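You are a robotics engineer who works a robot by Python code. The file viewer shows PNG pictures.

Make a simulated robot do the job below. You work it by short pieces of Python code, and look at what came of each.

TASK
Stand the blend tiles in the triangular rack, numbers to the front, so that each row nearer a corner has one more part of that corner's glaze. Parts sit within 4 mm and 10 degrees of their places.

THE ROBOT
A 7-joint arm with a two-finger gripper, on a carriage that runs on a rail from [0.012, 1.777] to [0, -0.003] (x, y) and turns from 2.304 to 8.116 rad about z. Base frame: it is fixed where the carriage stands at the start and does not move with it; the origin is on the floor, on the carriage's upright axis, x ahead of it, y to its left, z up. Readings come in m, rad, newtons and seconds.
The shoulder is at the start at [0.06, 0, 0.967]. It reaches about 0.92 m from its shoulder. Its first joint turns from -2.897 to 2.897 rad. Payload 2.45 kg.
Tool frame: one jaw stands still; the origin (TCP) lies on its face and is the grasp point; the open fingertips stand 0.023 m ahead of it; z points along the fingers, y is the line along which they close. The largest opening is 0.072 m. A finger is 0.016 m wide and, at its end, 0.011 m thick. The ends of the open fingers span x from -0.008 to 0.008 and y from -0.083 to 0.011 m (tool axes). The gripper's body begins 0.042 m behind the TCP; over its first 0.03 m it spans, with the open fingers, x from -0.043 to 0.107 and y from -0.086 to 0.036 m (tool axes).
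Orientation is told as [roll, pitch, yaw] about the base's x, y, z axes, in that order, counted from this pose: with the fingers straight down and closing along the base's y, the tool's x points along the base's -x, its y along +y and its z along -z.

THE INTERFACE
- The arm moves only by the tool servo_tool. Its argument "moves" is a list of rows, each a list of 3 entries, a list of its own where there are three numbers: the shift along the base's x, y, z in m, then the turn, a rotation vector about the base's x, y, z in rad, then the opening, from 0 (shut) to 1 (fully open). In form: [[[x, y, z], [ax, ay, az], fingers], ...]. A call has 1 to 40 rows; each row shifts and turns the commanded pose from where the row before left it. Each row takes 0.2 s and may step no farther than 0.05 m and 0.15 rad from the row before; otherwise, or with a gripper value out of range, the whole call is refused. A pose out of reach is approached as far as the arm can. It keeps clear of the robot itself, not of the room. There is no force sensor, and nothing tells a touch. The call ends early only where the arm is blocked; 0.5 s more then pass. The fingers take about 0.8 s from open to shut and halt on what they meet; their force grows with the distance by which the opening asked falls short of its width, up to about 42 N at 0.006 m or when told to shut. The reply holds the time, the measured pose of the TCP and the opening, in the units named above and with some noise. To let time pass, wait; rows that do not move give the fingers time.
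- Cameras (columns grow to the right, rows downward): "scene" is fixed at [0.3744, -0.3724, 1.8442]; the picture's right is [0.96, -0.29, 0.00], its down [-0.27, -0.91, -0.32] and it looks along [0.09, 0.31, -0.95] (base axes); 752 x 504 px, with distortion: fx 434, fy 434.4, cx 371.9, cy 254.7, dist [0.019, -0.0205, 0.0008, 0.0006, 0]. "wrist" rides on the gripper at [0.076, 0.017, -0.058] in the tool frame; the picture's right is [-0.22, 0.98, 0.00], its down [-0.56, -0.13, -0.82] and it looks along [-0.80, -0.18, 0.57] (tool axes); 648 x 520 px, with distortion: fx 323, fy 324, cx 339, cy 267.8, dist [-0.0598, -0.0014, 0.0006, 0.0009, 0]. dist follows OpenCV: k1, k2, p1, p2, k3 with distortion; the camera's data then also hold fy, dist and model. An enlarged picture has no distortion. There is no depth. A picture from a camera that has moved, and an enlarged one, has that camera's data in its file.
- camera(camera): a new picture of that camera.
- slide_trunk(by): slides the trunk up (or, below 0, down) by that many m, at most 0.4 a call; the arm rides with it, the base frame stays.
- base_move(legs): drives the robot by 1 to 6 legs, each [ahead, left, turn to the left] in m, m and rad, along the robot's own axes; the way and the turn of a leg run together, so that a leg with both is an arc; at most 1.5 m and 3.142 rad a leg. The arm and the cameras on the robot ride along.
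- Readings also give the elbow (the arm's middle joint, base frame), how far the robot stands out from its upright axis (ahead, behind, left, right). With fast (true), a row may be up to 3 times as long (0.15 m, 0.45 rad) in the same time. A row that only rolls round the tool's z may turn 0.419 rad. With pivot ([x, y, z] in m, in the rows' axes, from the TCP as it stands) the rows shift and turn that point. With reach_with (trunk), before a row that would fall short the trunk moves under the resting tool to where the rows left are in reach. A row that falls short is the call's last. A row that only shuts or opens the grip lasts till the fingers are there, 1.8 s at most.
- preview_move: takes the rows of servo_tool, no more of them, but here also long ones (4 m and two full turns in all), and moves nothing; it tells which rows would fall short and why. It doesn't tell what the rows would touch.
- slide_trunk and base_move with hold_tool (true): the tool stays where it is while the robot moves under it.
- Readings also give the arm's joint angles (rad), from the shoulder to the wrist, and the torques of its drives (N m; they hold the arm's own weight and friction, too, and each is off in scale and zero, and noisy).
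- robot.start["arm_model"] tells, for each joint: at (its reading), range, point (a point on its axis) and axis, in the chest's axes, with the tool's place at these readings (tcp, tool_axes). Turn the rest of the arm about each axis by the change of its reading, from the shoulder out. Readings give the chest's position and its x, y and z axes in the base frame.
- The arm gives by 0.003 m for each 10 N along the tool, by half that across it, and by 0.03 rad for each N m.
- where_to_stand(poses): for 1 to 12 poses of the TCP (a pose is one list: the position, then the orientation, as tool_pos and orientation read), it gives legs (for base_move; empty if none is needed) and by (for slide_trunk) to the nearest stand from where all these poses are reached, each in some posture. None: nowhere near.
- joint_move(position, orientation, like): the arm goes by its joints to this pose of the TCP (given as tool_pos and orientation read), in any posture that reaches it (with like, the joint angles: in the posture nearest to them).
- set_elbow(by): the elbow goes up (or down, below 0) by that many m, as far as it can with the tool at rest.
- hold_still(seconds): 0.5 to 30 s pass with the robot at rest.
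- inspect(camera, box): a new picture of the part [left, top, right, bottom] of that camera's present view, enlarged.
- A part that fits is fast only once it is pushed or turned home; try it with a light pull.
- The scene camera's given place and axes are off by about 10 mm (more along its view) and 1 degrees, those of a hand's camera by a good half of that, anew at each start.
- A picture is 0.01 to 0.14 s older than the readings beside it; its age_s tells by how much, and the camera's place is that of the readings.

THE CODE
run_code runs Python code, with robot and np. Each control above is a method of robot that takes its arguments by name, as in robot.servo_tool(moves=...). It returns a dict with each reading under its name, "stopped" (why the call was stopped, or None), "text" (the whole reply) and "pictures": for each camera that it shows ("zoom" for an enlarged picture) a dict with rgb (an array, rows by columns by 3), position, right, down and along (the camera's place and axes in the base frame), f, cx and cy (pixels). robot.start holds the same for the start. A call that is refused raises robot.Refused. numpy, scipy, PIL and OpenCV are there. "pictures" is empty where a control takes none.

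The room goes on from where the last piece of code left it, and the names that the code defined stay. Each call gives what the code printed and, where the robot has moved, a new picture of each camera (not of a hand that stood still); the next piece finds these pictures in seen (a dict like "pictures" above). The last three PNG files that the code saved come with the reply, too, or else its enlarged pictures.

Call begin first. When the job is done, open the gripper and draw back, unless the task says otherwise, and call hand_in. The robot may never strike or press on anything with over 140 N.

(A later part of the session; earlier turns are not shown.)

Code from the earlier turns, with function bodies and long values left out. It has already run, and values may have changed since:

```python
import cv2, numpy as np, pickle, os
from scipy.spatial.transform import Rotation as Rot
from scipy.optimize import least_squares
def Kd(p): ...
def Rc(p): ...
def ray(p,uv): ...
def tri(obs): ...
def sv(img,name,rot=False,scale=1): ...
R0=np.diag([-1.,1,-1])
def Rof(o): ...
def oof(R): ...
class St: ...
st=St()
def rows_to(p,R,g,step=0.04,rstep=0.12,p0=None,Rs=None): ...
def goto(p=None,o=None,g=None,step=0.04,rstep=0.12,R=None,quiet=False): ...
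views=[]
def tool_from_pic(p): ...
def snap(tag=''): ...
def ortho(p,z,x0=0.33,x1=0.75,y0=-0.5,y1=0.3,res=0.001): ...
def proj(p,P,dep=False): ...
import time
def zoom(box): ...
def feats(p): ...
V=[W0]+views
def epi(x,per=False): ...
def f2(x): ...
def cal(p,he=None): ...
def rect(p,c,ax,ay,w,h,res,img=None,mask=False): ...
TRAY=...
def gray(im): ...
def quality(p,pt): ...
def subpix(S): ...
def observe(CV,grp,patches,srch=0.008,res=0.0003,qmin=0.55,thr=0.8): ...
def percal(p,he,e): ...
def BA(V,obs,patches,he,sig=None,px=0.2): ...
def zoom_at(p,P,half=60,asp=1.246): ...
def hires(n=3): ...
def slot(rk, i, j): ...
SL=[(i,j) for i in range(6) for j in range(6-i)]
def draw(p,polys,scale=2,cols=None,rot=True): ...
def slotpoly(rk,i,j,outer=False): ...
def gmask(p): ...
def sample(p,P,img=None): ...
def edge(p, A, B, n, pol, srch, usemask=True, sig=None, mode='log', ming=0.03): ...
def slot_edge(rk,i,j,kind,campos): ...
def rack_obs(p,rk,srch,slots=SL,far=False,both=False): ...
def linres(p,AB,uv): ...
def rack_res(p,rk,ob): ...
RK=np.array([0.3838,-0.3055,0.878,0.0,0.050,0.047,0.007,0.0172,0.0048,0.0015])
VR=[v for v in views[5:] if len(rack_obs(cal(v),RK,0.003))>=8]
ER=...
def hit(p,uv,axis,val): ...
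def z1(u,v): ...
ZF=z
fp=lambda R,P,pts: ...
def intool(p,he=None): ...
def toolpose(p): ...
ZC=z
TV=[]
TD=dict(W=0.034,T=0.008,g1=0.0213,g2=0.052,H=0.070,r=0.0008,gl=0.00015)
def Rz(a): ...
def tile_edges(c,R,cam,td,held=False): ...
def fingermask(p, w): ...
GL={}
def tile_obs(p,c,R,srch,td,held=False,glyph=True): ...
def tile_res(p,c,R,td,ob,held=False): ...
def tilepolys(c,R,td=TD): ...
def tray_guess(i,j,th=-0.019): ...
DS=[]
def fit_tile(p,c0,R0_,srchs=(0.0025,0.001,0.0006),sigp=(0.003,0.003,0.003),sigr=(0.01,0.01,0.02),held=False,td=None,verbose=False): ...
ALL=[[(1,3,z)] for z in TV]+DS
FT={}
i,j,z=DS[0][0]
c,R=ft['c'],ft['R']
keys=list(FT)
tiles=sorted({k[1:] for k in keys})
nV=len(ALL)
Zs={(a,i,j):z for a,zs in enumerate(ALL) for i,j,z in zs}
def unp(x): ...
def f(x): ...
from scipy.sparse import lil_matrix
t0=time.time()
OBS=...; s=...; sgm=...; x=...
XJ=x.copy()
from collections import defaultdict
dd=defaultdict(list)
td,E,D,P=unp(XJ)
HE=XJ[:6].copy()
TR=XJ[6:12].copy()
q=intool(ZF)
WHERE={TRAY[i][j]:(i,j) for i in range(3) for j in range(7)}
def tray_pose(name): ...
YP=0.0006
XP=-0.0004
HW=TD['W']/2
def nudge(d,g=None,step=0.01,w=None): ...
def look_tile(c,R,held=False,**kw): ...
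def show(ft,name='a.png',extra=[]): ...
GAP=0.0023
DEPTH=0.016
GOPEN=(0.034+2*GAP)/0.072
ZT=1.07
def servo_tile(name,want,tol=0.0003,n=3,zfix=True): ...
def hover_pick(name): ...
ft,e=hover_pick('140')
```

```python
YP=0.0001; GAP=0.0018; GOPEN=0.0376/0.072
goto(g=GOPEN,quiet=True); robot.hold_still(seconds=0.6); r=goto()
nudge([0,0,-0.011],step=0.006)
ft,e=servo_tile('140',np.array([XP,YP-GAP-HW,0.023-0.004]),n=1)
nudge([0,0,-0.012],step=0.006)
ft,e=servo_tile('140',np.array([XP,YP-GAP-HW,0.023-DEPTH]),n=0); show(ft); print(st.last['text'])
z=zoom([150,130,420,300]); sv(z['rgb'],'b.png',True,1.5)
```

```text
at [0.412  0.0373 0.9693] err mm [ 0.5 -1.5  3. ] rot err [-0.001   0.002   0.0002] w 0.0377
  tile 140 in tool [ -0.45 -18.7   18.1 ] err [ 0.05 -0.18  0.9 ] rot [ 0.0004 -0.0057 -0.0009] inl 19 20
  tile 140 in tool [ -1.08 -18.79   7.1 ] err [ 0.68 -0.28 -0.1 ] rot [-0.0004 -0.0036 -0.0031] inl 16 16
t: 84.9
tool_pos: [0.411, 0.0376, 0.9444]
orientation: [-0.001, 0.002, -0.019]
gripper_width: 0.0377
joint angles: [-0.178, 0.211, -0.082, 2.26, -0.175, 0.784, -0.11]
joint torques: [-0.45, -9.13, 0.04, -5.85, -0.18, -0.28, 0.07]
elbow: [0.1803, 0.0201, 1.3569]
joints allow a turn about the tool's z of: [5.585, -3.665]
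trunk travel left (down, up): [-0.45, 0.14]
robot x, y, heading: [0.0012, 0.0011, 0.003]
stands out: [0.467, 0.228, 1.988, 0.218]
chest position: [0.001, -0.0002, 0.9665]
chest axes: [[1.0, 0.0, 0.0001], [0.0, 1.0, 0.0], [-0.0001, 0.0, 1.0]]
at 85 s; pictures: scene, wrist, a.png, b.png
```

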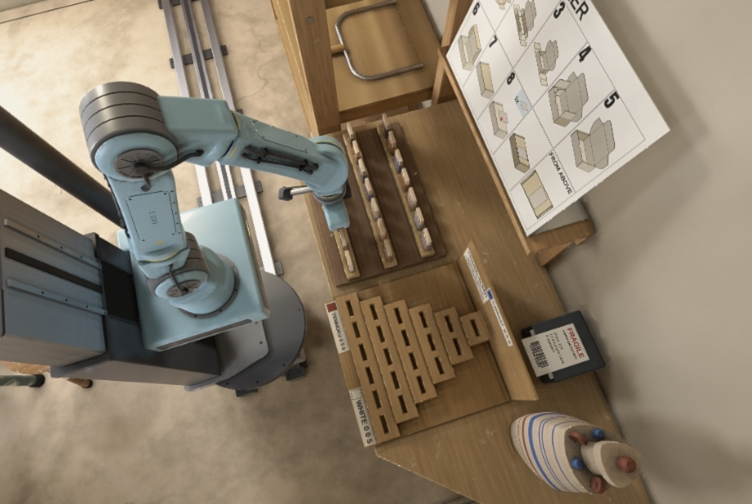

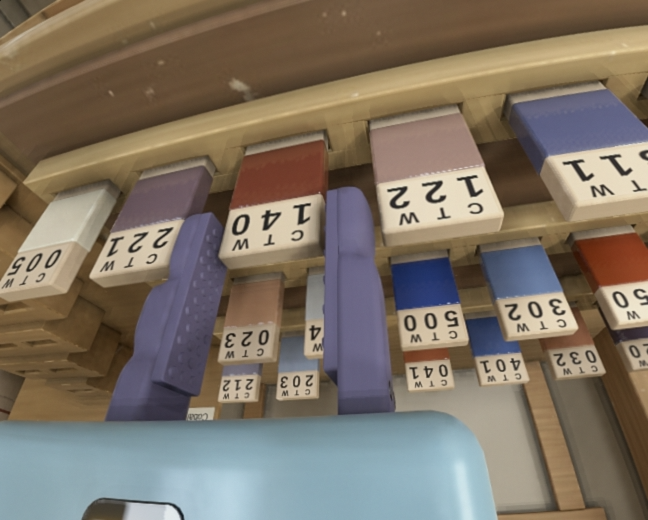

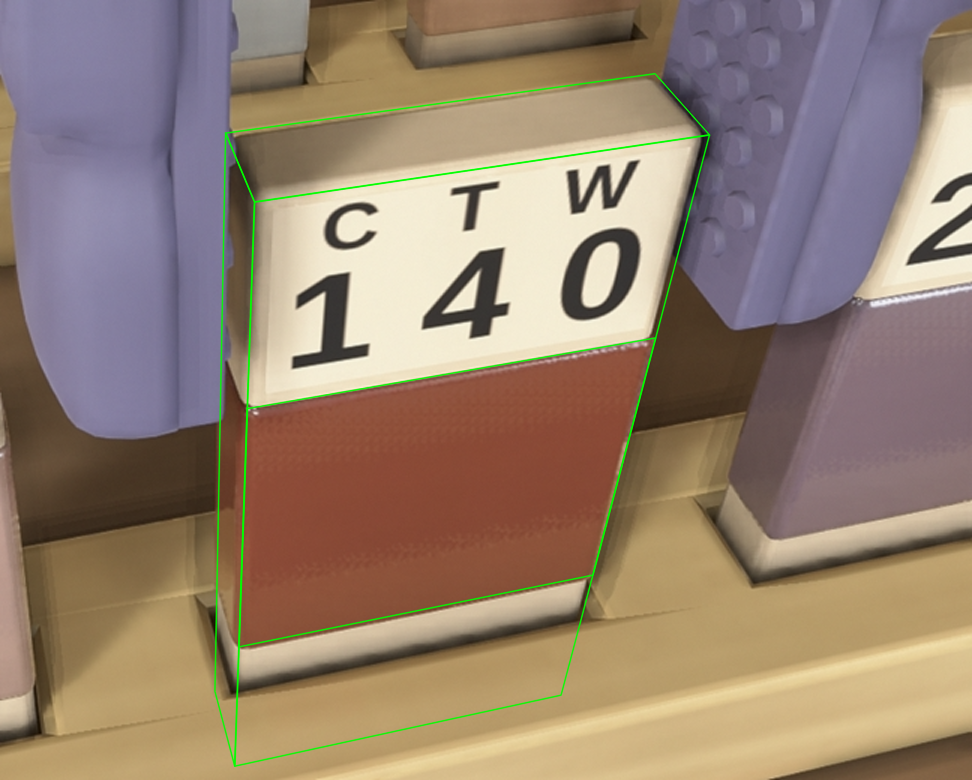

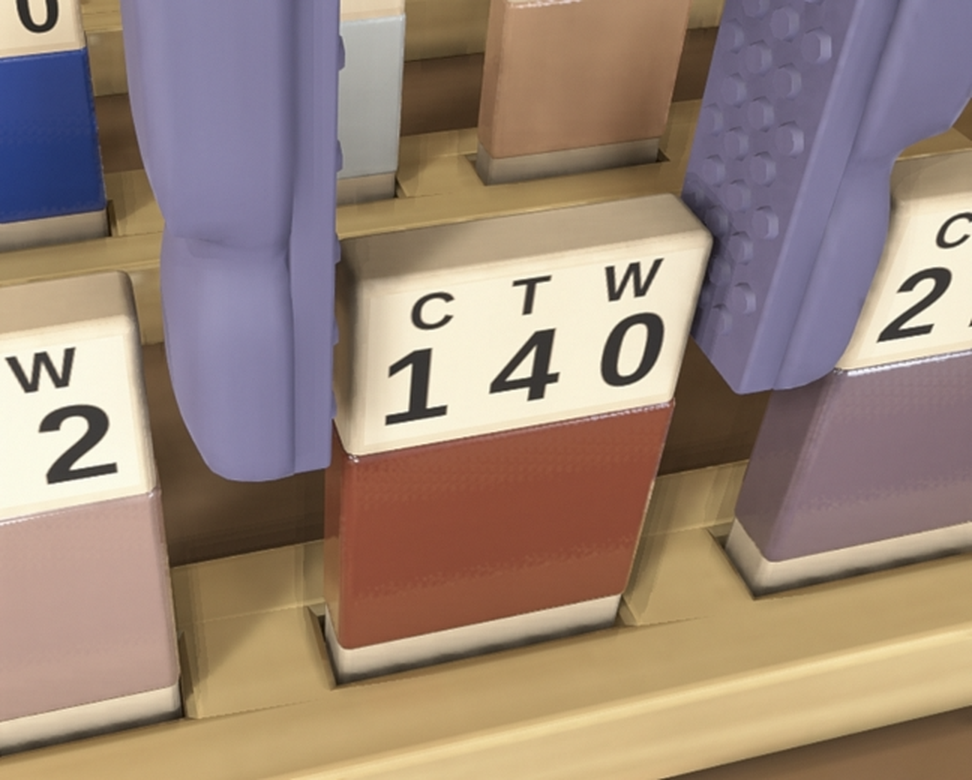

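```python
GSQ=0.0305/0.072
ft,e=servo_tile('140',np.array([XP,YP-0.0001-HW,0.023-DEPTH]),n=2,tol=0.00025)
goto(g=GSQ,quiet=True); r=robot.hold_still(seconds=0.5); st.last=r; print(r['gripper_width'],r['tool_pos'])
ft,e=servo_tile('140',np.array([XP,YP-HW,0.023-DEPTH]),n=0)
REL=(ft['ct'],ft['Rt'])
nudge([0,0,0.02],step=0.005); nudge([0,0,0.02],step=0.02)
print(st.last['gripper_width'])
ft=look_tile(None,None,held=False,rel=REL,sigp=(0.002,0.001,0.002),sigr=(0.01,0.03,0.02),verbose=True)
print(ft['ct']*1e3,Rot.from_matrix(R0@ft['Rt']).as_rotvec())
ft2=look_tile(None,None,held=True,rel=(ft['ct'],ft['Rt']),sigp=(0.002,0.001,0.002),sigr=(0.01,0.03,0.02),verbose=True)
show(ft2)
sv(rect(ft2['q'],ft['c']+ft['R']@[-TD['T']/2,0,-0.04],-ft['R'][:,1],-ft['R'][:,2],0.05,0.09,0.0001),'b.png')
```

```text
tile 140 in tool [ -1.15 -18.82   7.17] err [ 0.71 -2.02 -0.17] rot [-0.0005 -0.0031 -0.0033] inl 16 16
  tile 140 in tool [  0.33 -17.02   6.65] err [-0.73 -0.18  0.36] rot [-0.0005 -0.0044 -0.0027] inl 15 15
0.0333 [0.4125, 0.0361, 0.9433]
  tile 140 in tool [  0.53 -15.79   6.42] err [-0.91  0.95  0.59] rot [-0.0025 -0.0051 -0.0016] inl 14 14
0.0328
{'R2': -0.02, 'L3': 0.01, 'R3': 0.0, 'g10': 0.01, 'g20': 0.0, 'top1': 0.05, 'g11': -0.01, 'g21': -0.0, 'g12': -0.01, 'g22': 0.0} [('C', 0.98), ('T', 1.0)] [ 0.01  0.   -0.01  0.01]
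[  0.6737 -15.695    6.2524] [-0.0032 -0.0066 -0.0002]
{'R2': 0.01, 'L3': 0.06, 'R3': 0.03, 'L4': -0.01, 'R4': -0.01, 'L5': 0.0, 'R5': -0.05, 'bot0': -0.29, 'g10': 0.0, 'g20': 0.02, 'top1': 0.05, 'bot1': -0.32, 'g11': -0.0, 'g21': 0.01, 'bot2': -0.33, 'g12': -0.01, 'g22': 0.01} [('C', 0.98), ('T', 1.0)] [ 0.    0.01 -0.02  0.02]
at 88 s; pictures: scene, wrist, a.png, b.png
```

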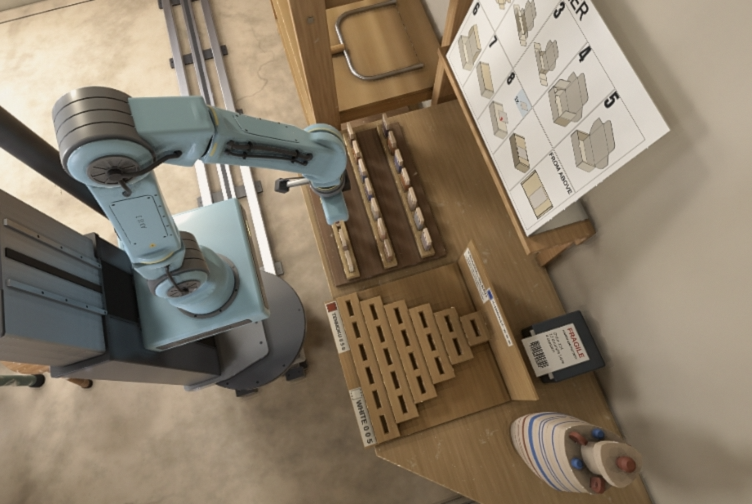

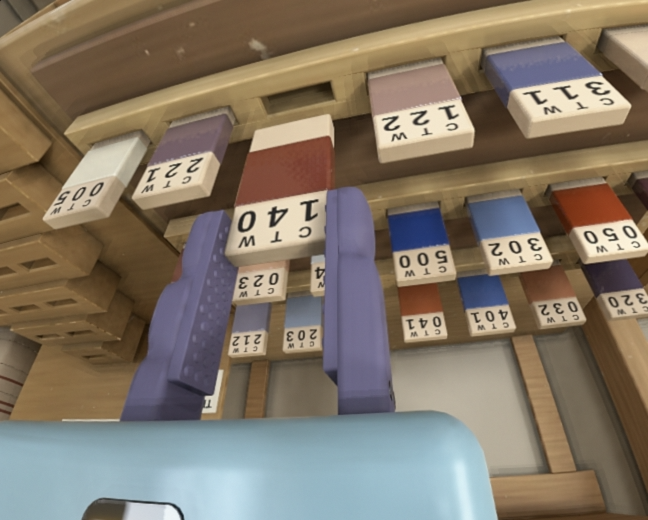

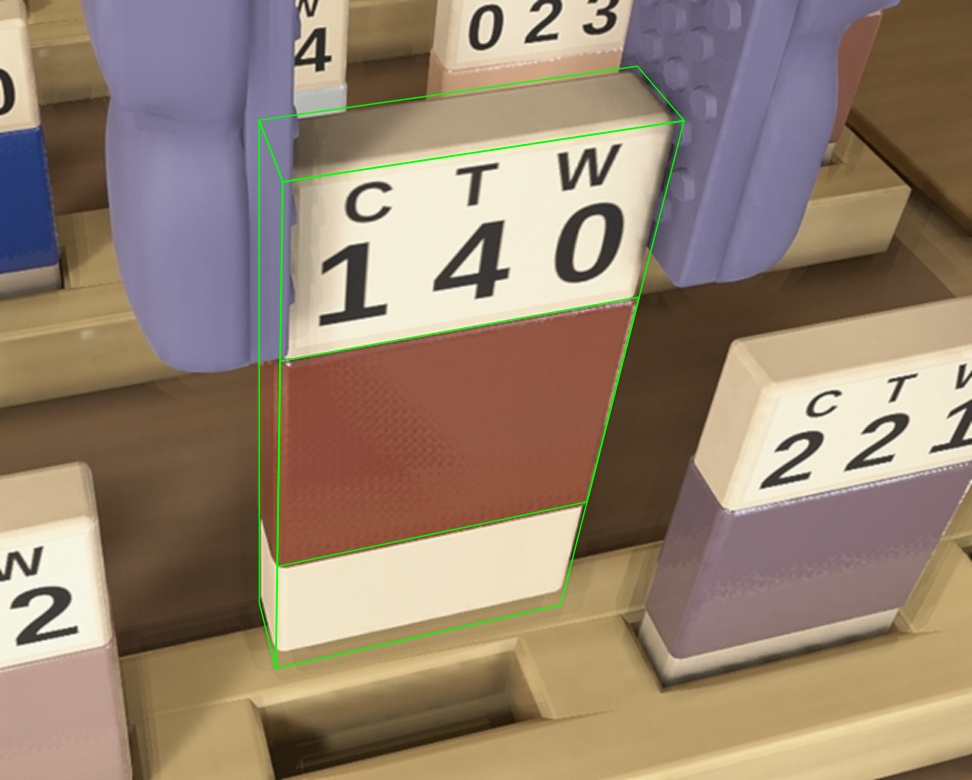

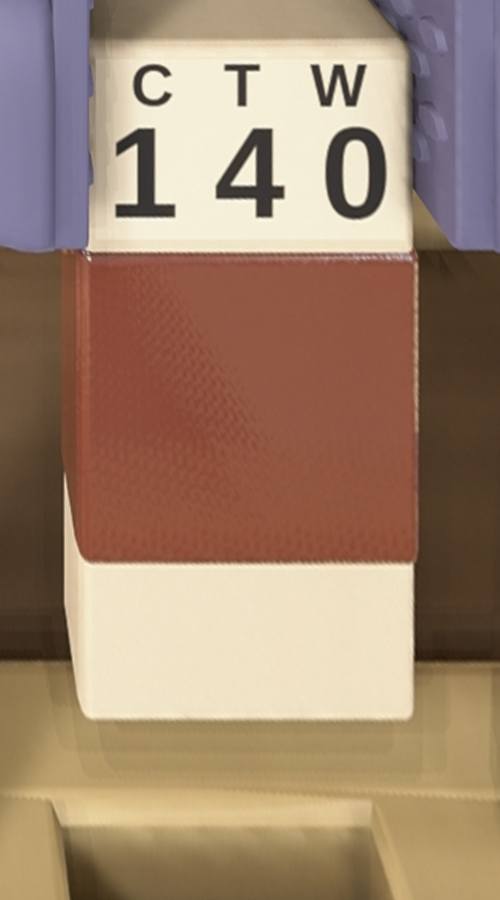

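```python
TD['H']=0.0674; YP=0.0009; GAP=0.00215; GOPEN=0.038/0.072
RK[8]=0.00455
for srch in[0.0015,0.001]:
    OB=[rack_obs(percal(v,HE,e),RK,srch) for v,e in zip(VR,ER)]
    def f(x):
        rk=RK.copy(); rk[:8]=x[:8]; E=x[8:].reshape(-1,6)
        return np.concatenate([rack_res(percal(v,HE,e),rk,ob)/0.2 for v,e,ob in zip(VR,E,OB)]+[(E/np.repeat([0.0007,0.0006],3)).ravel()])
    s=least_squares(f,np.r_[RK[:8],ER.ravel()],loss='soft_l1',x_scale=0.001,max_nfev=12)
    RK[:8]=s.x[:8]; ER=s.x[8:].reshape(-1,6)
print(RK*1e3)
PLACED={}
def target(name): return int(name[0]),int(name[2])
def seated(i,j,rk=None):
    rk=RK if rk is None else rk
    c,ex,ey=slot(rk,i,j); return c+[0,0,TD['H']-0.012],Rz(rk[3])
def addmask(q,boxes,grow=0.0008):
    m=q['mask'].copy()
    for c,R,L in boxes:
        P=c+np.array([[x,y,z] for x in(-.004-grow,.004+grow) for y in(-HW-grow,HW+grow) for z in(grow,-L-grow)])@R.T
        uv,zz=proj(q,P,True)
        if (zz>0.01).all(): cv2.fillConvexPoly(m,cv2.convexHull(np.clip(uv,-5000,5000).astype(np.int32)),1)
    q['mask']=m
def rack_fit(qs,rk0,srchs=(0.003,0.0012,0.0007),sig=(0.003,0.003,0.0006,0.004),about=None,wts=None,verbose=False):
    free=[s for s in SL if s not in PLACED.values()]
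    piv=rk0[:3] if about is None else slot(rk0,*about)[0]
    def mk(x):
        rk=rk0.copy(); rk[:3]=piv+Rz(x[3])@(rk0[:3]-piv)+x[:3]; rk[3]+=x[3]; return rk
    x=np.zeros(4)
    for srch in srchs:
        OB=[rack_obs(q,mk(x),srch,free,both='dist' not in q) for q in qs]
        use=[(q,ob) for q,ob in zip(qs,OB) if ob]
        if not use: return None
        fs=4 if srch>0.002 else 1
        def res(x): return np.concatenate([rack_res(q,mk(x),ob)*(0.16/q['f']*1e3)/(0.12 if 'dist' in q else 0.06) for q,ob in use])
        s=least_squares(lambda x:np.r_[res(x)/fs,x/np.array(sig)],x,loss='soft_l1' if fs>1 else 'cauchy',x_scale=0.001,max_nfev=25); x=s.x
    r_=res(x)
    if verbose: print([(o[:3],round(float(a),1)) for o,a in zip(sum([ob for q,ob in use],[]),r_)])
    return dict(rk=mk(x),x=x,inl=int((np.abs(r_)<2.5).sum()),n=len(r_),obs=sum([ob for q,ob in use],[]),res=r_)
def look_place(name,srchs=(0.003,0.0012,0.0007),verbose=False):
    global REL
    i,j=target(name)
    ft=look_tile(None,None,held=True,rel=REL,srchs=(0.0012,0.0006),sigp=(0.001,0.0005,0.001),sigr=(0.004,0.01,0.01))
    p=ft['p']; fingermask(p,st.last['gripper_width']); qw=cal(p)
    z=zoom_at(p,slot(RK,i,j)[0]+[0,-0.012,0.004],55); fingermask(z,st.last['gripper_width']); qz=cal(z)
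    boxes=[(ft['c'],ft['R'],TD['H'])]+[seated(*s)+(0.055,) for s in PLACED.values()]
    addmask(qw,boxes); addmask(qz,boxes,0.0002)
    rf=rack_fit([qw,qz],RK,srchs,about=(i,j),verbose=verbose)
    sc,ex,ey=slot(rf['rk'],i,j); bot=ft['c']-ft['R'][:,2]*TD['H']
    d=sc-bot; w=Rot.from_matrix(Rz(rf['rk'][3])@ft['R'].T).as_rotvec()
    print('  place',name,'slot-bottom mm',(d*1e3).round(2),'rot',w.round(4),'| rack',(rf['x']*1e3).round(2),rf['inl'],rf['n'],'| tile',(ft['ct']*1e3).round(2),ft['inl'],ft['n'])
    return dict(ft=ft,rf=rf,d=d,w=w,qz=qz,qw=qw,bot=bot)
def show_place(L,name='a.png'):
    sv(draw(L['qz'],tilepolys(L['ft']['c'],L['ft']['R'])[:1]+[slotpoly(L['rf']['rk'],*s) for s in SL],1.5,cols=[(0,255,0)]+[(255,0,255)]*21),name)
def carry(name,h=0.02):
    i,j=target(name); c,R=seated(i,j); c=c+[0,0,0.012+h]
    Rt=R@REL[1].T; P=c-Rt@REL[0]
    goto([st.p[0],st.p[1],ZT],quiet=True)
    goto([P[0],P[1],ZT],R=Rt,quiet=True)
    goto(P,step=0.025,quiet=True)
ft=look_tile(None,None,held=True,rel=REL,sigp=(0.002,0.001,0.002),sigr=(0.01,0.03,0.02),verbose=True); REL=(ft['ct'],ft['Rt'])
print(ft['ct']*1e3,Rot.from_matrix(R0@ft['Rt']).as_rotvec())
carry('140',0.025)
L=look_place('140',verbose=True); show_place(L)
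```

```text
[ 381.1519 -304.9366  877.1032   -5.2487   49.8465   48.3753    6.6215   17.5011    4.55      1.5   ]
{'R2': 0.03, 'L3': 0.06, 'R3': 0.05, 'L4': -0.02, 'R4': -0.0, 'L5': -0.02, 'R5': -0.03, 'bot0': -0.03, 'g10': 0.01, 'g20': 0.02, 'top1': -0.16, 'bot1': -0.01, 'g11': 0.0, 'g21': 0.02, 'bot2': -0.01, 'g12': 0.02, 'g22': 0.02} [('C', 0.98), ('T', 1.0)] [-0.01  0.01 -0.01  0.  ]
[  0.5706 -15.768    6.3703] [-0.0013 -0.0052 -0.0008]
[((0, 2, 'left'), -0.1), ((0, 3, 'left'), 0.6), ((1, 0, 'near'), 0.6), ((1, 0, 'left'), 0.2), ((1, 1, 'near'), -0.1), ((1, 1, 'left'), -0.4), ((1, 2, 'near'), -0.2), ((1, 2, 'left'), 0.9), ((1, 3, 'near'), -0.5), ((1, 3, 'left'), 0.1), ((1, 4, 'left'), 0.0), ((2, 1, 'near'), 0.3), ((2, 2, 'near'), 1.5), ((2, 2, 'left'), -1.8), ((2, 3, 'near'), 0.0), ((2, 3, 'left'), -1.3), ((1, 0, 'near'), -7.3), ((1, 0, 'left'), 1.8), ((1, 0, 'right'), -0.5), ((1, 1, 'left'), -0.2)]
  place 140 slot-bottom mm [ -0.57   1.23 -23.53] rot [-0.0037  0.0014  0.0015] | rack [-0.05 -0.29  0.96 -3.19] 19 20 | tile [  0.56 -15.74   6.34] 19 21
at 92 s; pictures: scene, wrist, a.png
```

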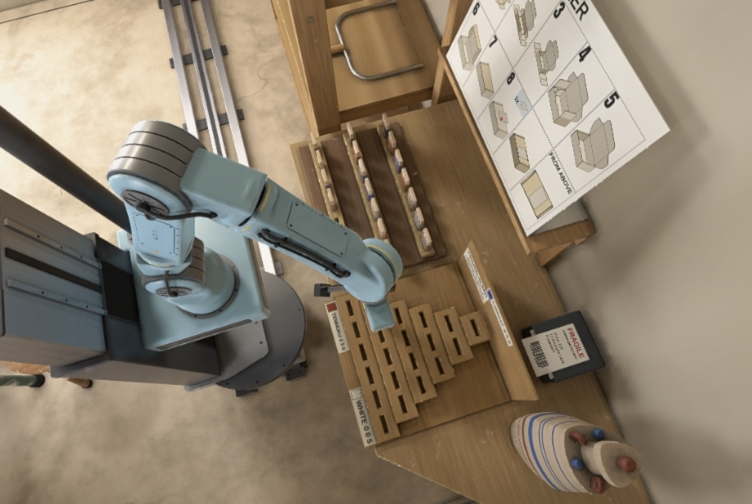

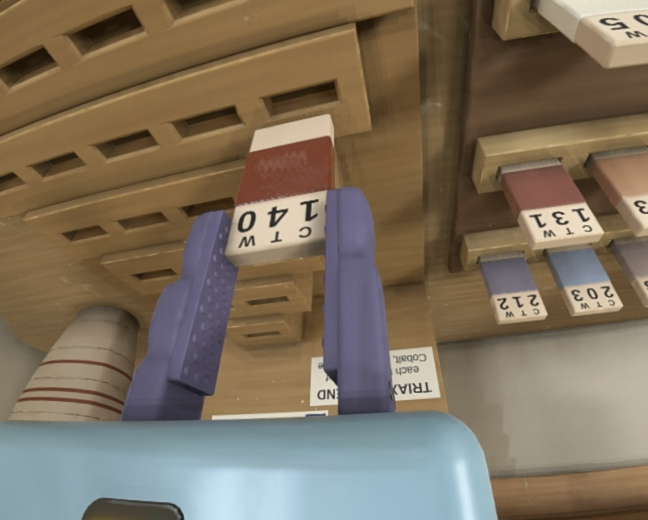

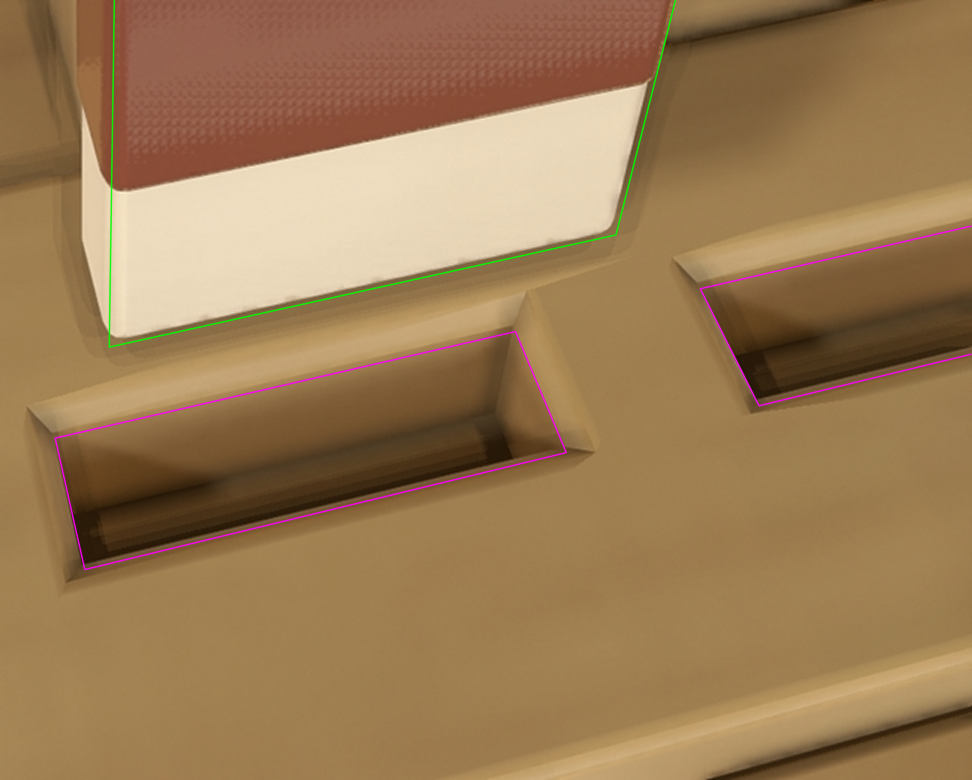

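```python
def look_place(name,srchs=(0.003,0.0012,0.0007),verbose=False):
    i,j=target(name)
    ft=look_tile(None,None,held=True,rel=REL,srchs=(0.0012,0.0006),sigp=(0.001,0.0005,0.001),sigr=(0.004,0.01,0.01))
    p=ft['p']; fingermask(p,st.last['gripper_width']); qw=cal(p)
    z=zoom_at(p,slot(RK,i,j)[0]+[0,-0.008,0.002],50); fingermask(z,st.last['gripper_width']); qz=cal(z)
    boxes=[(ft['c'],ft['R'],TD['H'])]+[seated(*s)+(0.055,) for s in PLACED.values()]
    addmask(qw,boxes); addmask(qz,boxes,0.0001)
    rw=rack_fit([qw],RK,srchs,about=(i,j),verbose=verbose)
    rk=(RK if rw is None else rw['rk']).copy(); rk[0]+=0.0004
    rf=rack_fit([qz],rk,(0.0012,0.0006),sig=(0.001,0.001,0.00002,0.001),about=(i,j),verbose=verbose)
    sc,ex,ey=slot(rf['rk'],i,j); bot=ft['c']-ft['R'][:,2]*TD['H']
    d=sc-bot; w=Rot.from_matrix(Rz(rf['rk'][3])@ft['R'].T).as_rotvec()
    own=[o[2] for o,a in zip(rf['obs'],rf['res']) if o[:2]==(i,j) and abs(a)<3]
    print('  place',name,'d',(d*1e3).round(2),'rot',w.round(4),'| wide',None if rw is None else ((rw['x']*1e3).round(1),rw['inl'],rw['n']),'zoom',(rf['x'][:2]*1e3).round(2),own,'| tile',(ft['ct']*1e3).round(2),ft['inl'],ft['n'])
    return dict(ft=ft,rf=rf,rw=rw,d=d,w=w,qz=qz,qw=qw,bot=bot,own=own)
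L=look_place('140',verbose=True)
nudge(L['d']+[0,0,0.004],step=0.008)
L=look_place('140',verbose=True); show_place(L)
```

```text
[((0, 2, 'left'), 0.1), ((0, 3, 'left'), 0.5), ((1, 0, 'near'), 0.2), ((1, 0, 'left'), 0.1), ((1, 1, 'near'), -0.2), ((1, 1, 'left'), -0.3), ((1, 2, 'near'), -0.2), ((1, 2, 'left'), 0.9), ((1, 3, 'near'), -0.5), ((1, 3, 'left'), -0.1), ((1, 4, 'left'), -0.3), ((2, 1, 'near'), 0.1), ((2, 2, 'near'), 1.2), ((2, 2, 'left'), -1.9), ((2, 3, 'near'), 0.1), ((2, 3, 'left'), -1.6)]
[((1, 0, 'near'), -0.0), ((1, 0, 'left'), 2.8), ((1, 0, 'right'), -0.3), ((1, 1, 'left'), -0.1)]
  place 140 d [ -0.15   1.19 -23.63] rot [-0.0037  0.0014  0.0017] | wide (array([-0. , -0.3,  0.9, -3. ]), 16, 16) zoom [0.01 0.01] ['near', 'left', 'right'] | tile [  0.56 -15.75   6.34] 19 21
[((0, 2, 'left'), -0.1), ((0, 3, 'left'), 0.4), ((1, 1, 'near'), -0.6), ((1, 1, 'left'), 0.4), ((1, 2, 'near'), 0.3), ((1, 2, 'left'), -0.4), ((1, 3, 'near'), -0.4), ((1, 3, 'left'), -0.5), ((2, 2, 'near'), 0.9), ((2, 2, 'left'), -1.7), ((3, 0, 'near'), 0.6), ((3, 0, 'left'), 0.4)]
[((1, 0, 'near'), -0.0), ((1, 0, 'left'), 2.5), ((1, 1, 'left'), -0.5)]
  place 140 d [-0.73 -0.04 -4.44] rot [-0.0031 -0.0012  0.0043] | wide (array([-1. , -0.2, -0. , -1.2]), 12, 12) zoom [0.16 0.02] ['near', 'left'] | tile [  0.58 -15.75   6.36] 19 21
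at 93 s; pictures: scene, wrist, a.png
```

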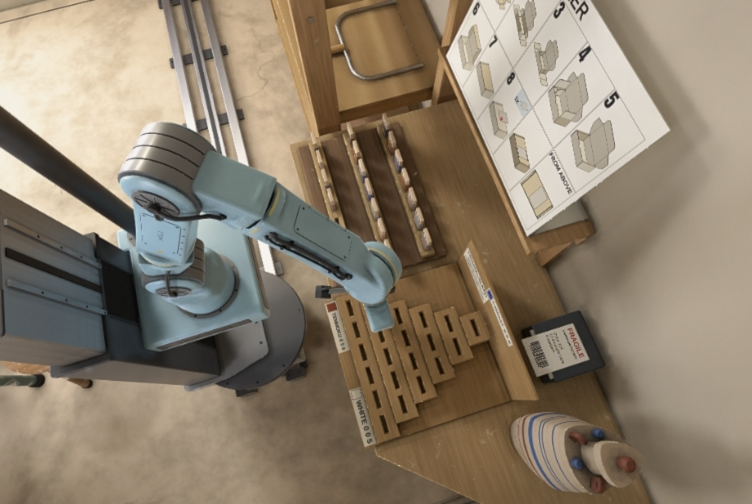

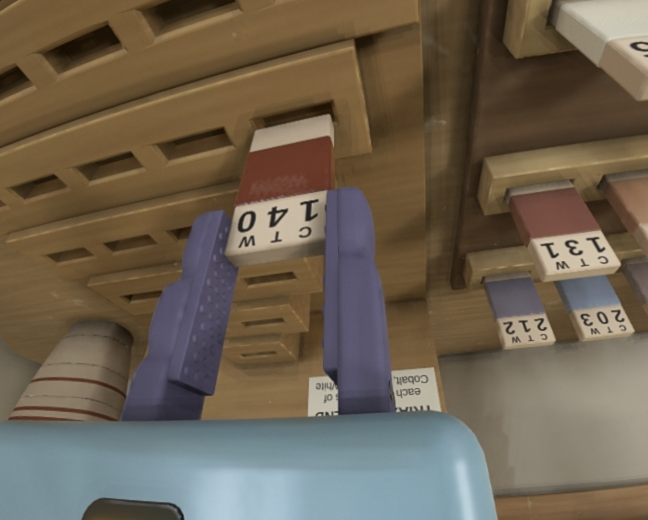

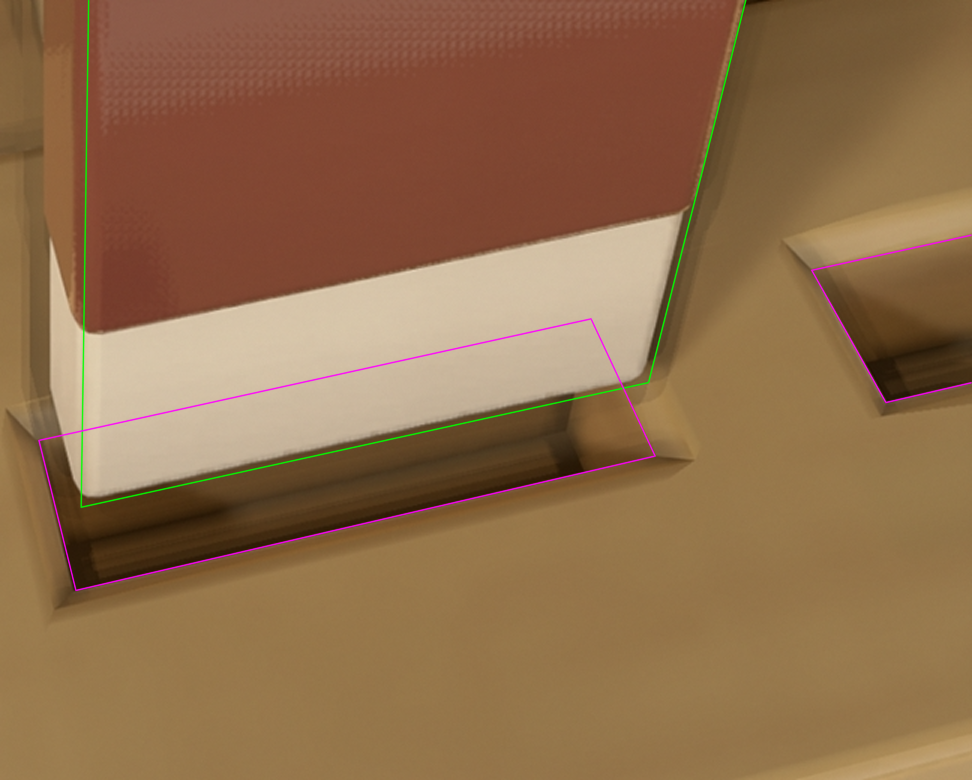

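```python
nudge(L['d']+[0,0,0.001],step=0.004)
L=look_place('140'); print(st.last['joint torques'])
nudge(L['d']+[0,0,-0.005],step=0.003); print(st.last['joint torques'])
def held_check():
    ft=look_tile(None,None,held=False,rel=REL,srchs=(0.0015,0.0006),sigp=(0.001,0.0005,0.002),sigr=(0.01,0.02,0.01))
    dc=ft['ct']-REL[0]; dw=Rot.from_matrix(ft['Rt']@REL[1].T).as_rotvec()
    print('  in hand shift',(dc*1e3).round(2),dw.round(4),ft['inl'],ft['n'],'top',ft['c'].round(4),'tq',st.last['joint torques'][1:4:2])
    return ft,dc,dw
ft,dc,dw=held_check()
nudge([0,0,-0.006],step=0.003); ft,dc,dw=held_check(); show(ft)
print(seated(1,0)[0])
```

```text
place 140 d [-0.85  0.21 -1.24] rot [-0.0025  0.0009  0.0047] | wide (array([-1. , -0.4, -0.2,  0.4]), 12, 12) zoom [ 0.26 -0.06] ['near'] | tile [  0.57 -15.76   6.36] 19 21
[-0.34, -12.39, -1.12, -6.15, -0.17, -0.36, 0.08]
[-0.11, -11.75, -0.79, -6.63, -0.23, -0.16, 0.05]
  in hand shift [-0.06  0.01  0.04] [ 0.001  -0.0001  0.0011] 13 14 top [ 0.4301 -0.2063  0.9459] tq [-11.75, -6.63]
  in hand shift [-0.04  0.01  0.02] [ 0.001  -0.0002  0.0013] 13 14 top [ 0.4286 -0.2059  0.9399] tq [-12.52, -6.34]
[ 0.43   -0.2055  0.9391]
at 96 s; pictures: scene, wrist, a.png
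```

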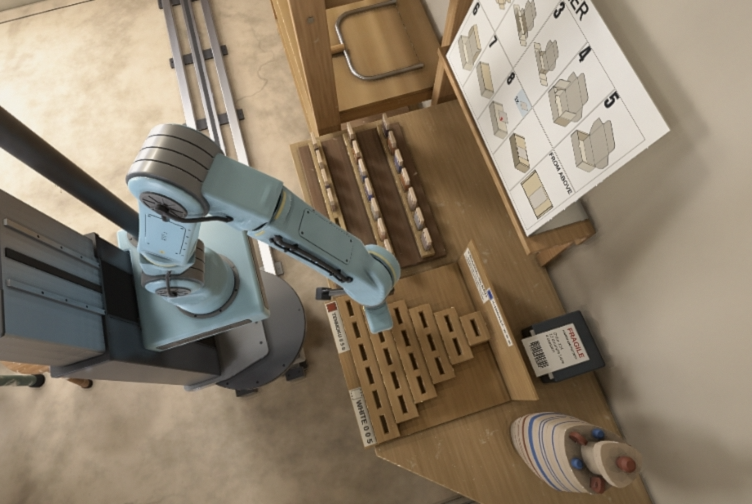

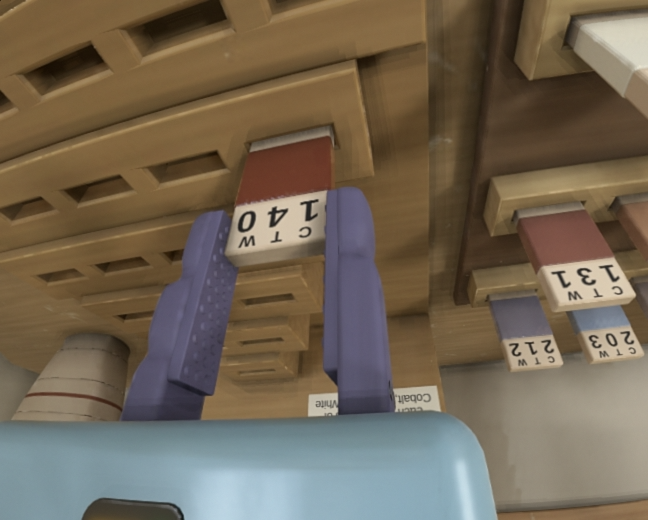

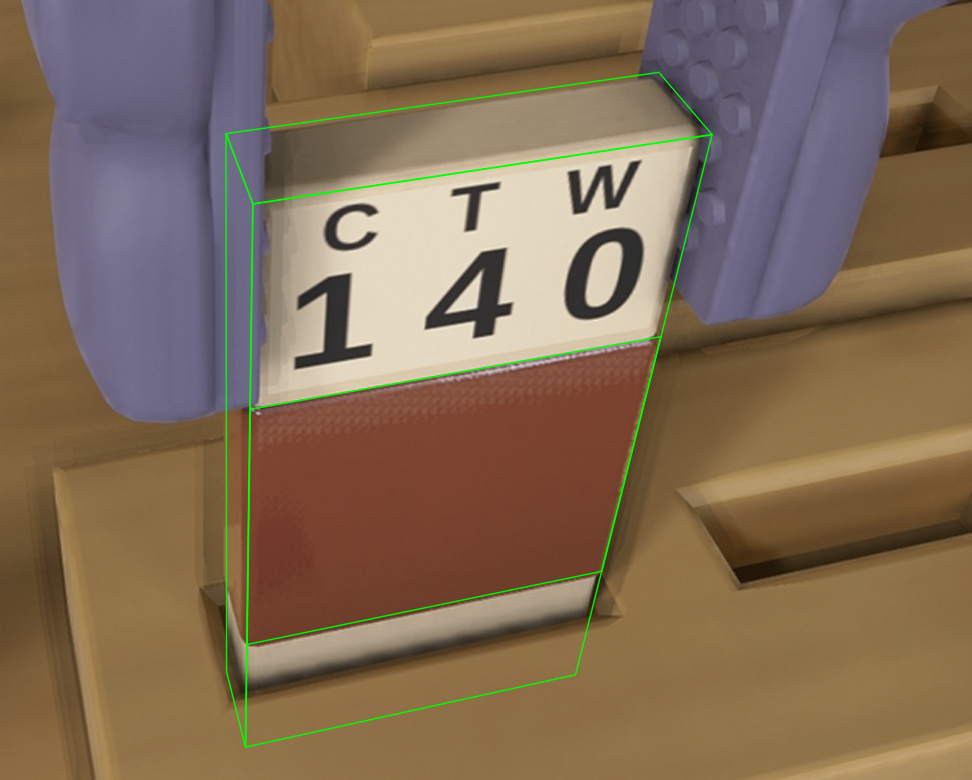

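```python
goto(g=GOPEN,quiet=True); st.last=robot.hold_still(seconds=0.5); print(st.last['gripper_width'])
ft,dc,dw=held_check()
nudge([0,0.0008,0]); ft,dc,dw=held_check()
nudge([0,0,0.024],step=0.006)
PLACED['140']=target('140')
ft=look_tile(*seated(1,0),sigr=(0.02,0.02,0.02)); print(ft['x']*1e3,ft['inl'],ft['n']); show(ft)
goto([st.p[0],st.p[1],1.03])
```

```text
0.038
  in hand shift [0.45 0.12 0.42] [-0.0045  0.0162 -0.0048] 8 9 top [ 0.4281 -0.2057  0.9398] tq [-12.12, -6.35]
  in hand shift [0.32 0.03 0.56] [-0.0051  0.0171 -0.005 ] 8 8 top [ 0.4282 -0.2058  0.9397] tq [-12.13, -6.29]
[-0.5971 -0.7574 -0.3023 -0.7728 -2.3058 -0.9743] 21 21
at [ 0.4286 -0.189   1.0306] err mm [-0.4 -1.4  0.6] rot err [ 0.0017  0.0007 -0.0056] w 0.038
at 99 s; pictures: scene, wrist, a.png
```

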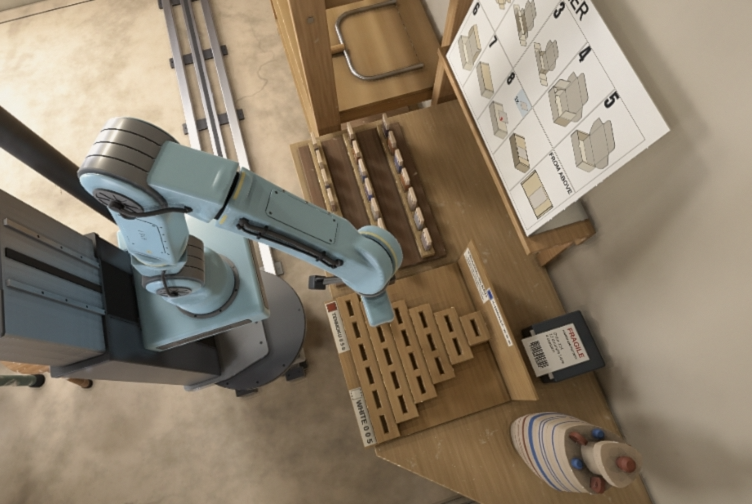

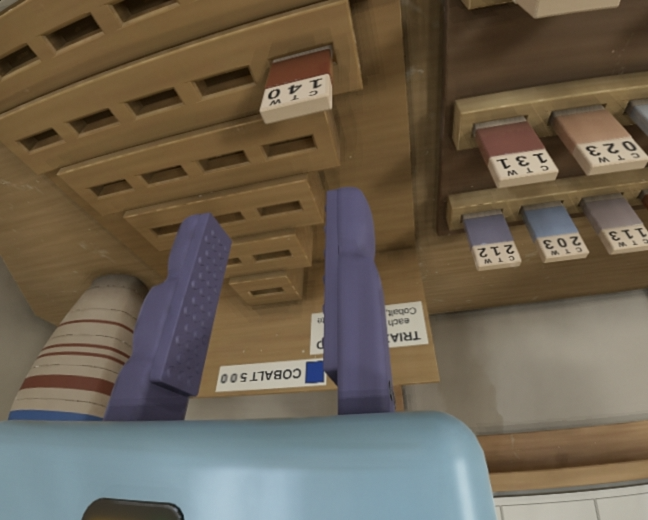

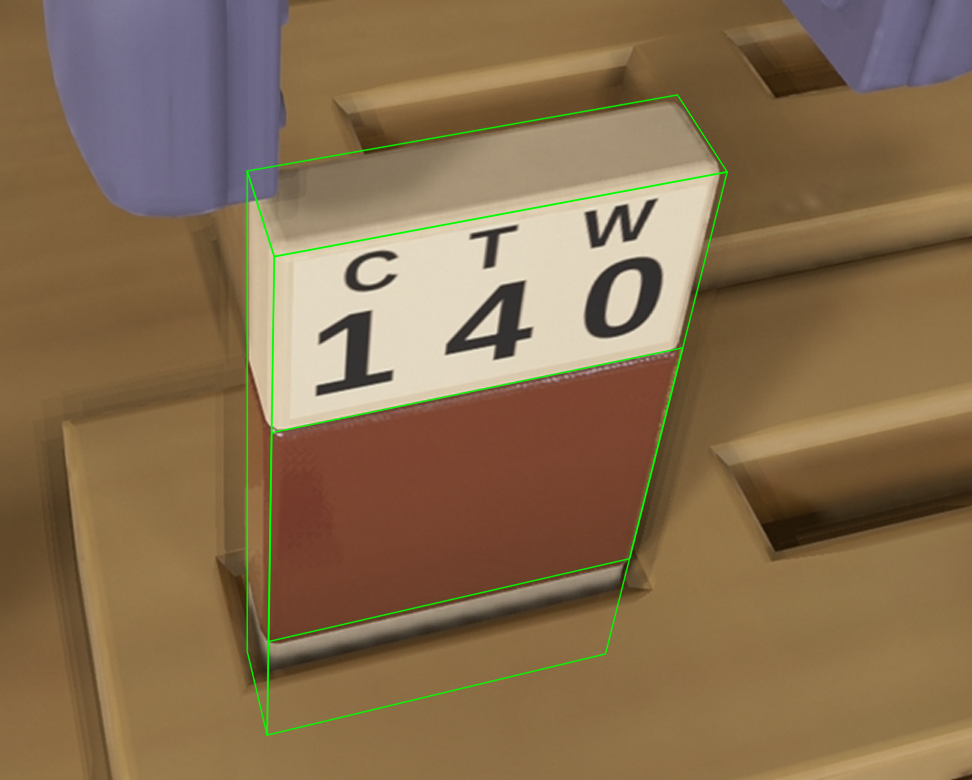

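```python
def pick(name,depth=0.016):
    global REL
    c,R=tray_pose(name); Rt=R@R0
    want=np.array([XP,YP-GAP-HW,0.023+0.007]); P=c-Rt@want
    if st.p[2]<1.029: goto([st.p[0],st.p[1],1.03],quiet=True)
    goto([P[0],P[1],1.03],R=Rt,g=GOPEN,quiet=True)
    goto(P+[-0.001,0.0015,0],step=0.025,quiet=True)
    ft,e=servo_tile(name,want,tol=0.0004); assert abs(e[1])<0.0007
    assert abs(st.last['gripper_width']-0.038)<0.001
    lab=rect(ft['q'],ft['c']+ft['R']@[-TD['T']/2,0,-0.022],-ft['R'][:,1],-ft['R'][:,2],0.04,0.05,0.0002); LAB[name]=lab
    nudge([e[0],e[1],-0.007-depth+e[2]],step=0.006)
    want=np.array([XP,YP-0.0001-HW,0.023-depth])
    ft,e=servo_tile(name,want,n=0); assert abs(e[2])<0.002 and -0.0036<e[1]<-0.0005,'unexpected offset'
    nudge([0.6*e[0],e[1],0.5*e[2]])
    ft,e=servo_tile(name,want,n=0)
    if abs(e[1])>0.0005: nudge([0,e[1],0]); ft,e=servo_tile(name,want,n=0)
    goto(g=GSQ,quiet=True); st.last=robot.hold_still(seconds=0.5); w=st.last['gripper_width']
    assert 0.032<w<0.0345,('width',w)
    nudge([0,0,0.016],step=0.004); nudge([0,0,0.024],step=0.024)
    REL=(np.array([ft['ct'][0],-0.0158,ft['ct'][2]]),ft['Rt'])
    ft=look_tile(None,None,held=True,rel=REL,sigp=(0.002,0.001,0.002),sigr=(0.01,0.03,0.02)); REL=(ft['ct'],ft['Rt'])
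    print('  held',name,w,(ft['ct']*1e3).round(2),Rot.from_matrix(R0@ft['Rt']).as_rotvec().round(4),ft['inl'],ft['n'])
    assert ft['inl']>=13
    return ft
LAB={}
def approach(name):
    carry(name,0.022)
    L=look_place(name)
    assert L['rw'] is not None and L['rw']['inl']>=0.7*L['rw']['n'] and np.abs(L['rw']['x'][:2]).max()<0.0028 and 'near' in L['own'] and len(L['own'])>=2,'rack check'
    nudge(L['d']+[-0.0004,0,0.004],step=0.008,w=None)
    L=look_place(name); assert 'near' in L['own'] and np.abs(L['d'][:2]).max()<0.002 and np.abs(L['w']).max()<0.02,'align check'
    if np.abs(L['d'][:2]).max()>0.0008:
        nudge(L['d']+[0,0,0.003]); L=look_place(name); assert 'near' in L['own'] and np.abs(L['d'][:2]).max()<0.0015
    return L
def insert(name,L):
    i,j=target(name)
    nudge([L['d'][0],L['d'][1],L['d'][2]+0.001],step=0.004)
    nudge([0,0,-0.005],step=0.003); ft,dc,dw=held_check()
    assert np.abs(dc).max()<0.0008 and np.abs(dw).max()<0.025 and ft['inl']>=8,'slip'
    nudge([0,0,-0.0072],step=0.003); ft,dc,dw=held_check()
    assert np.abs(dc).max()<0.001 and abs(ft['c'][2]-seated(i,j)[0][2])<0.003 and ft['inl']>=8,'not home'
    goto(g=GOPEN,quiet=True); st.last=robot.hold_still(seconds=0.5)
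    nudge([0,0.0008,0]); nudge([0,0,0.024],step=0.006)
    PLACED[name]=(i,j)
    ft=look_tile(*seated(i,j),sigr=(0.02,0.02,0.02)); print('  SEATED',name,(ft['x']*1e3).round(1),ft['inl'],ft['n'])
    assert np.abs(ft['x'][:3]).max()<0.0025 and np.abs(ft['x'][3:]).max()<0.05
    goto([st.p[0],st.p[1],max(1.03,st.p[2]+0.01)],quiet=True)
    return ft
for k in(11,12): print(V[k]['position'])
sv(np.hstack([V[0]['rgb'],V[11]['rgb'],views[-3]['rgb']]),'b.png')
ft=pick('500',0.013); L=approach('500'); show_place(L)
```

```text
[0.3269 0.0987 1.1574]
[0.3748 0.1319 1.1858]
  tile 500 in tool [  0.39 -18.25  28.72] err [-0.79 -0.17  1.29] rot [-0.0037 -0.0071 -0.0008] inl 22 22
  tile 500 in tool [ -0.58 -18.63  30.47] err [ 0.17 -0.56 -0.47] rot [-0.0029 -0.0065 -0.0009] inl 22 22
  tile 500 in tool [ -0.77 -17.8   30.45] err [ 0.38  0.27 -0.45] rot [-0.0028 -0.0068 -0.0009] inl 21 21
  tile 500 in tool [  0.16 -17.58  10.07] err [-0.59 -1.55 -0.07] rot [-0.0026 -0.006  -0.0016] inl 17 17
  tile 500 in tool [ -0.49 -16.33  10.14] err [ 0.08 -0.31 -0.14] rot [ 0.0041 -0.0055 -0.0002] inl 16 16
  held 500 0.0332 [ -0.33 -15.86   9.93] [ 0.0089  0.0023 -0.0022] 20 21
Traceback (most recent call last):
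  File "code25", line 31, in rack_fit
    OB=[rack_obs(q,mk(x),srch,free,both='dist' not in q) for q in qs]
        ~~~~~~~~^^^^^^^^^^^^^^^^^^^^^^^^^^^^^^^^^^^^^^^^
  File "code13", line 61, in rack_obs
    e=edge(p,A,B,n,pol,srch if k!='far' else min(srch,0.001))
  File "code13", line 26, in edge
    v,ok,m=sample(p,P)
           ~~~~~~^^^^^
  File "code13", line 15, in sample
    v=cv2.remap(p['rgb'].astype(np.float32) if img is None else img,m[...,0],m[...,1],cv2.INTER_CUBIC)
cv2.error: OpenCV(4.12.0) /io/opencv/modules/imgproc/src/imgwarp.cpp:1713: error: (-215:Assertion failed) dst.cols < SHRT_MAX && dst.rows < SHRT_MAX && src.cols < SHRT_MAX && src.rows < SHRT_MAX in function 'remap'
at 112 s; pictures: scene, wrist, b.png
```

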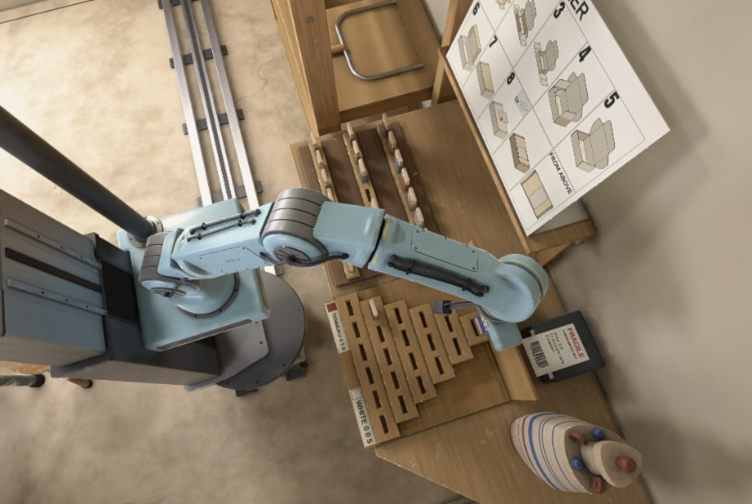

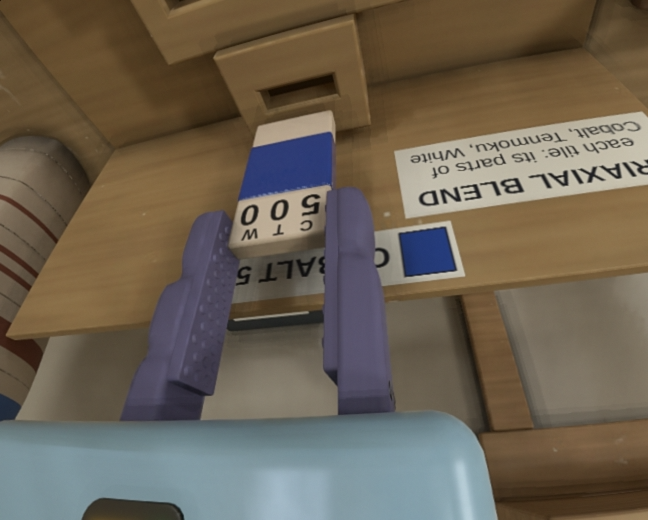

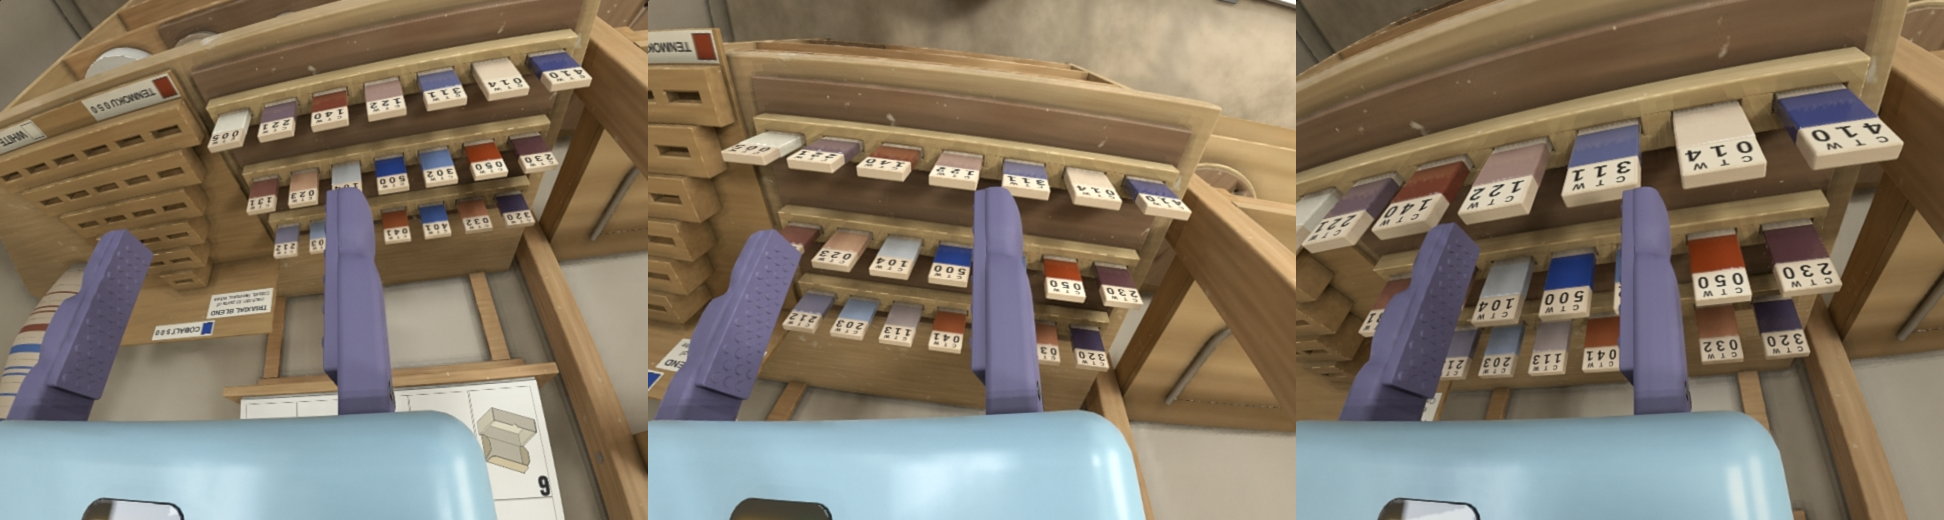

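```python
_edge=edge
def edge(p,A,B,n,pol,srch,**kw):
    uv,zz=proj(p,[A,B],True); H,W=p['rgb'].shape[:2]
    if (zz<0.03).any() or (uv<0).any() or (uv[:,0]>W).any() or (uv[:,1]>H).any(): return None
    return _edge(p,A,B,n,pol,srch,**kw)
q=cal(seen['wrist']); print('board top',hit(q,(420,298),0,0.6535),hit(q,(100,332),0,0.6535),'tool',st.last['tool_pos'])
L=look_place('500',verbose=True); show_place(L)
```

```text
board top [ 0.6535 -0.265   1.0077] [ 0.6535 -0.4018  1.0075] tool [0.6245, -0.2912, 1.0102]
[((5, 0, 'near'), 0.0), ((5, 0, 'left'), 0.0)]
[((5, 0, 'near'), -0.0), ((5, 0, 'left'), 0.1), ((5, 0, 'right'), -7.5)]
  place 500 d [ -3.34   0.51 -21.15] rot [-0.0051 -0.001   0.0031] | wide (array([-1.5,  0.2, -0. , -0. ]), 2, 2) zoom [0.5  0.19] ['near', 'left'] | tile [ -0.63 -15.96  10.22] 19 21
at 112 s; pictures: a.png
```

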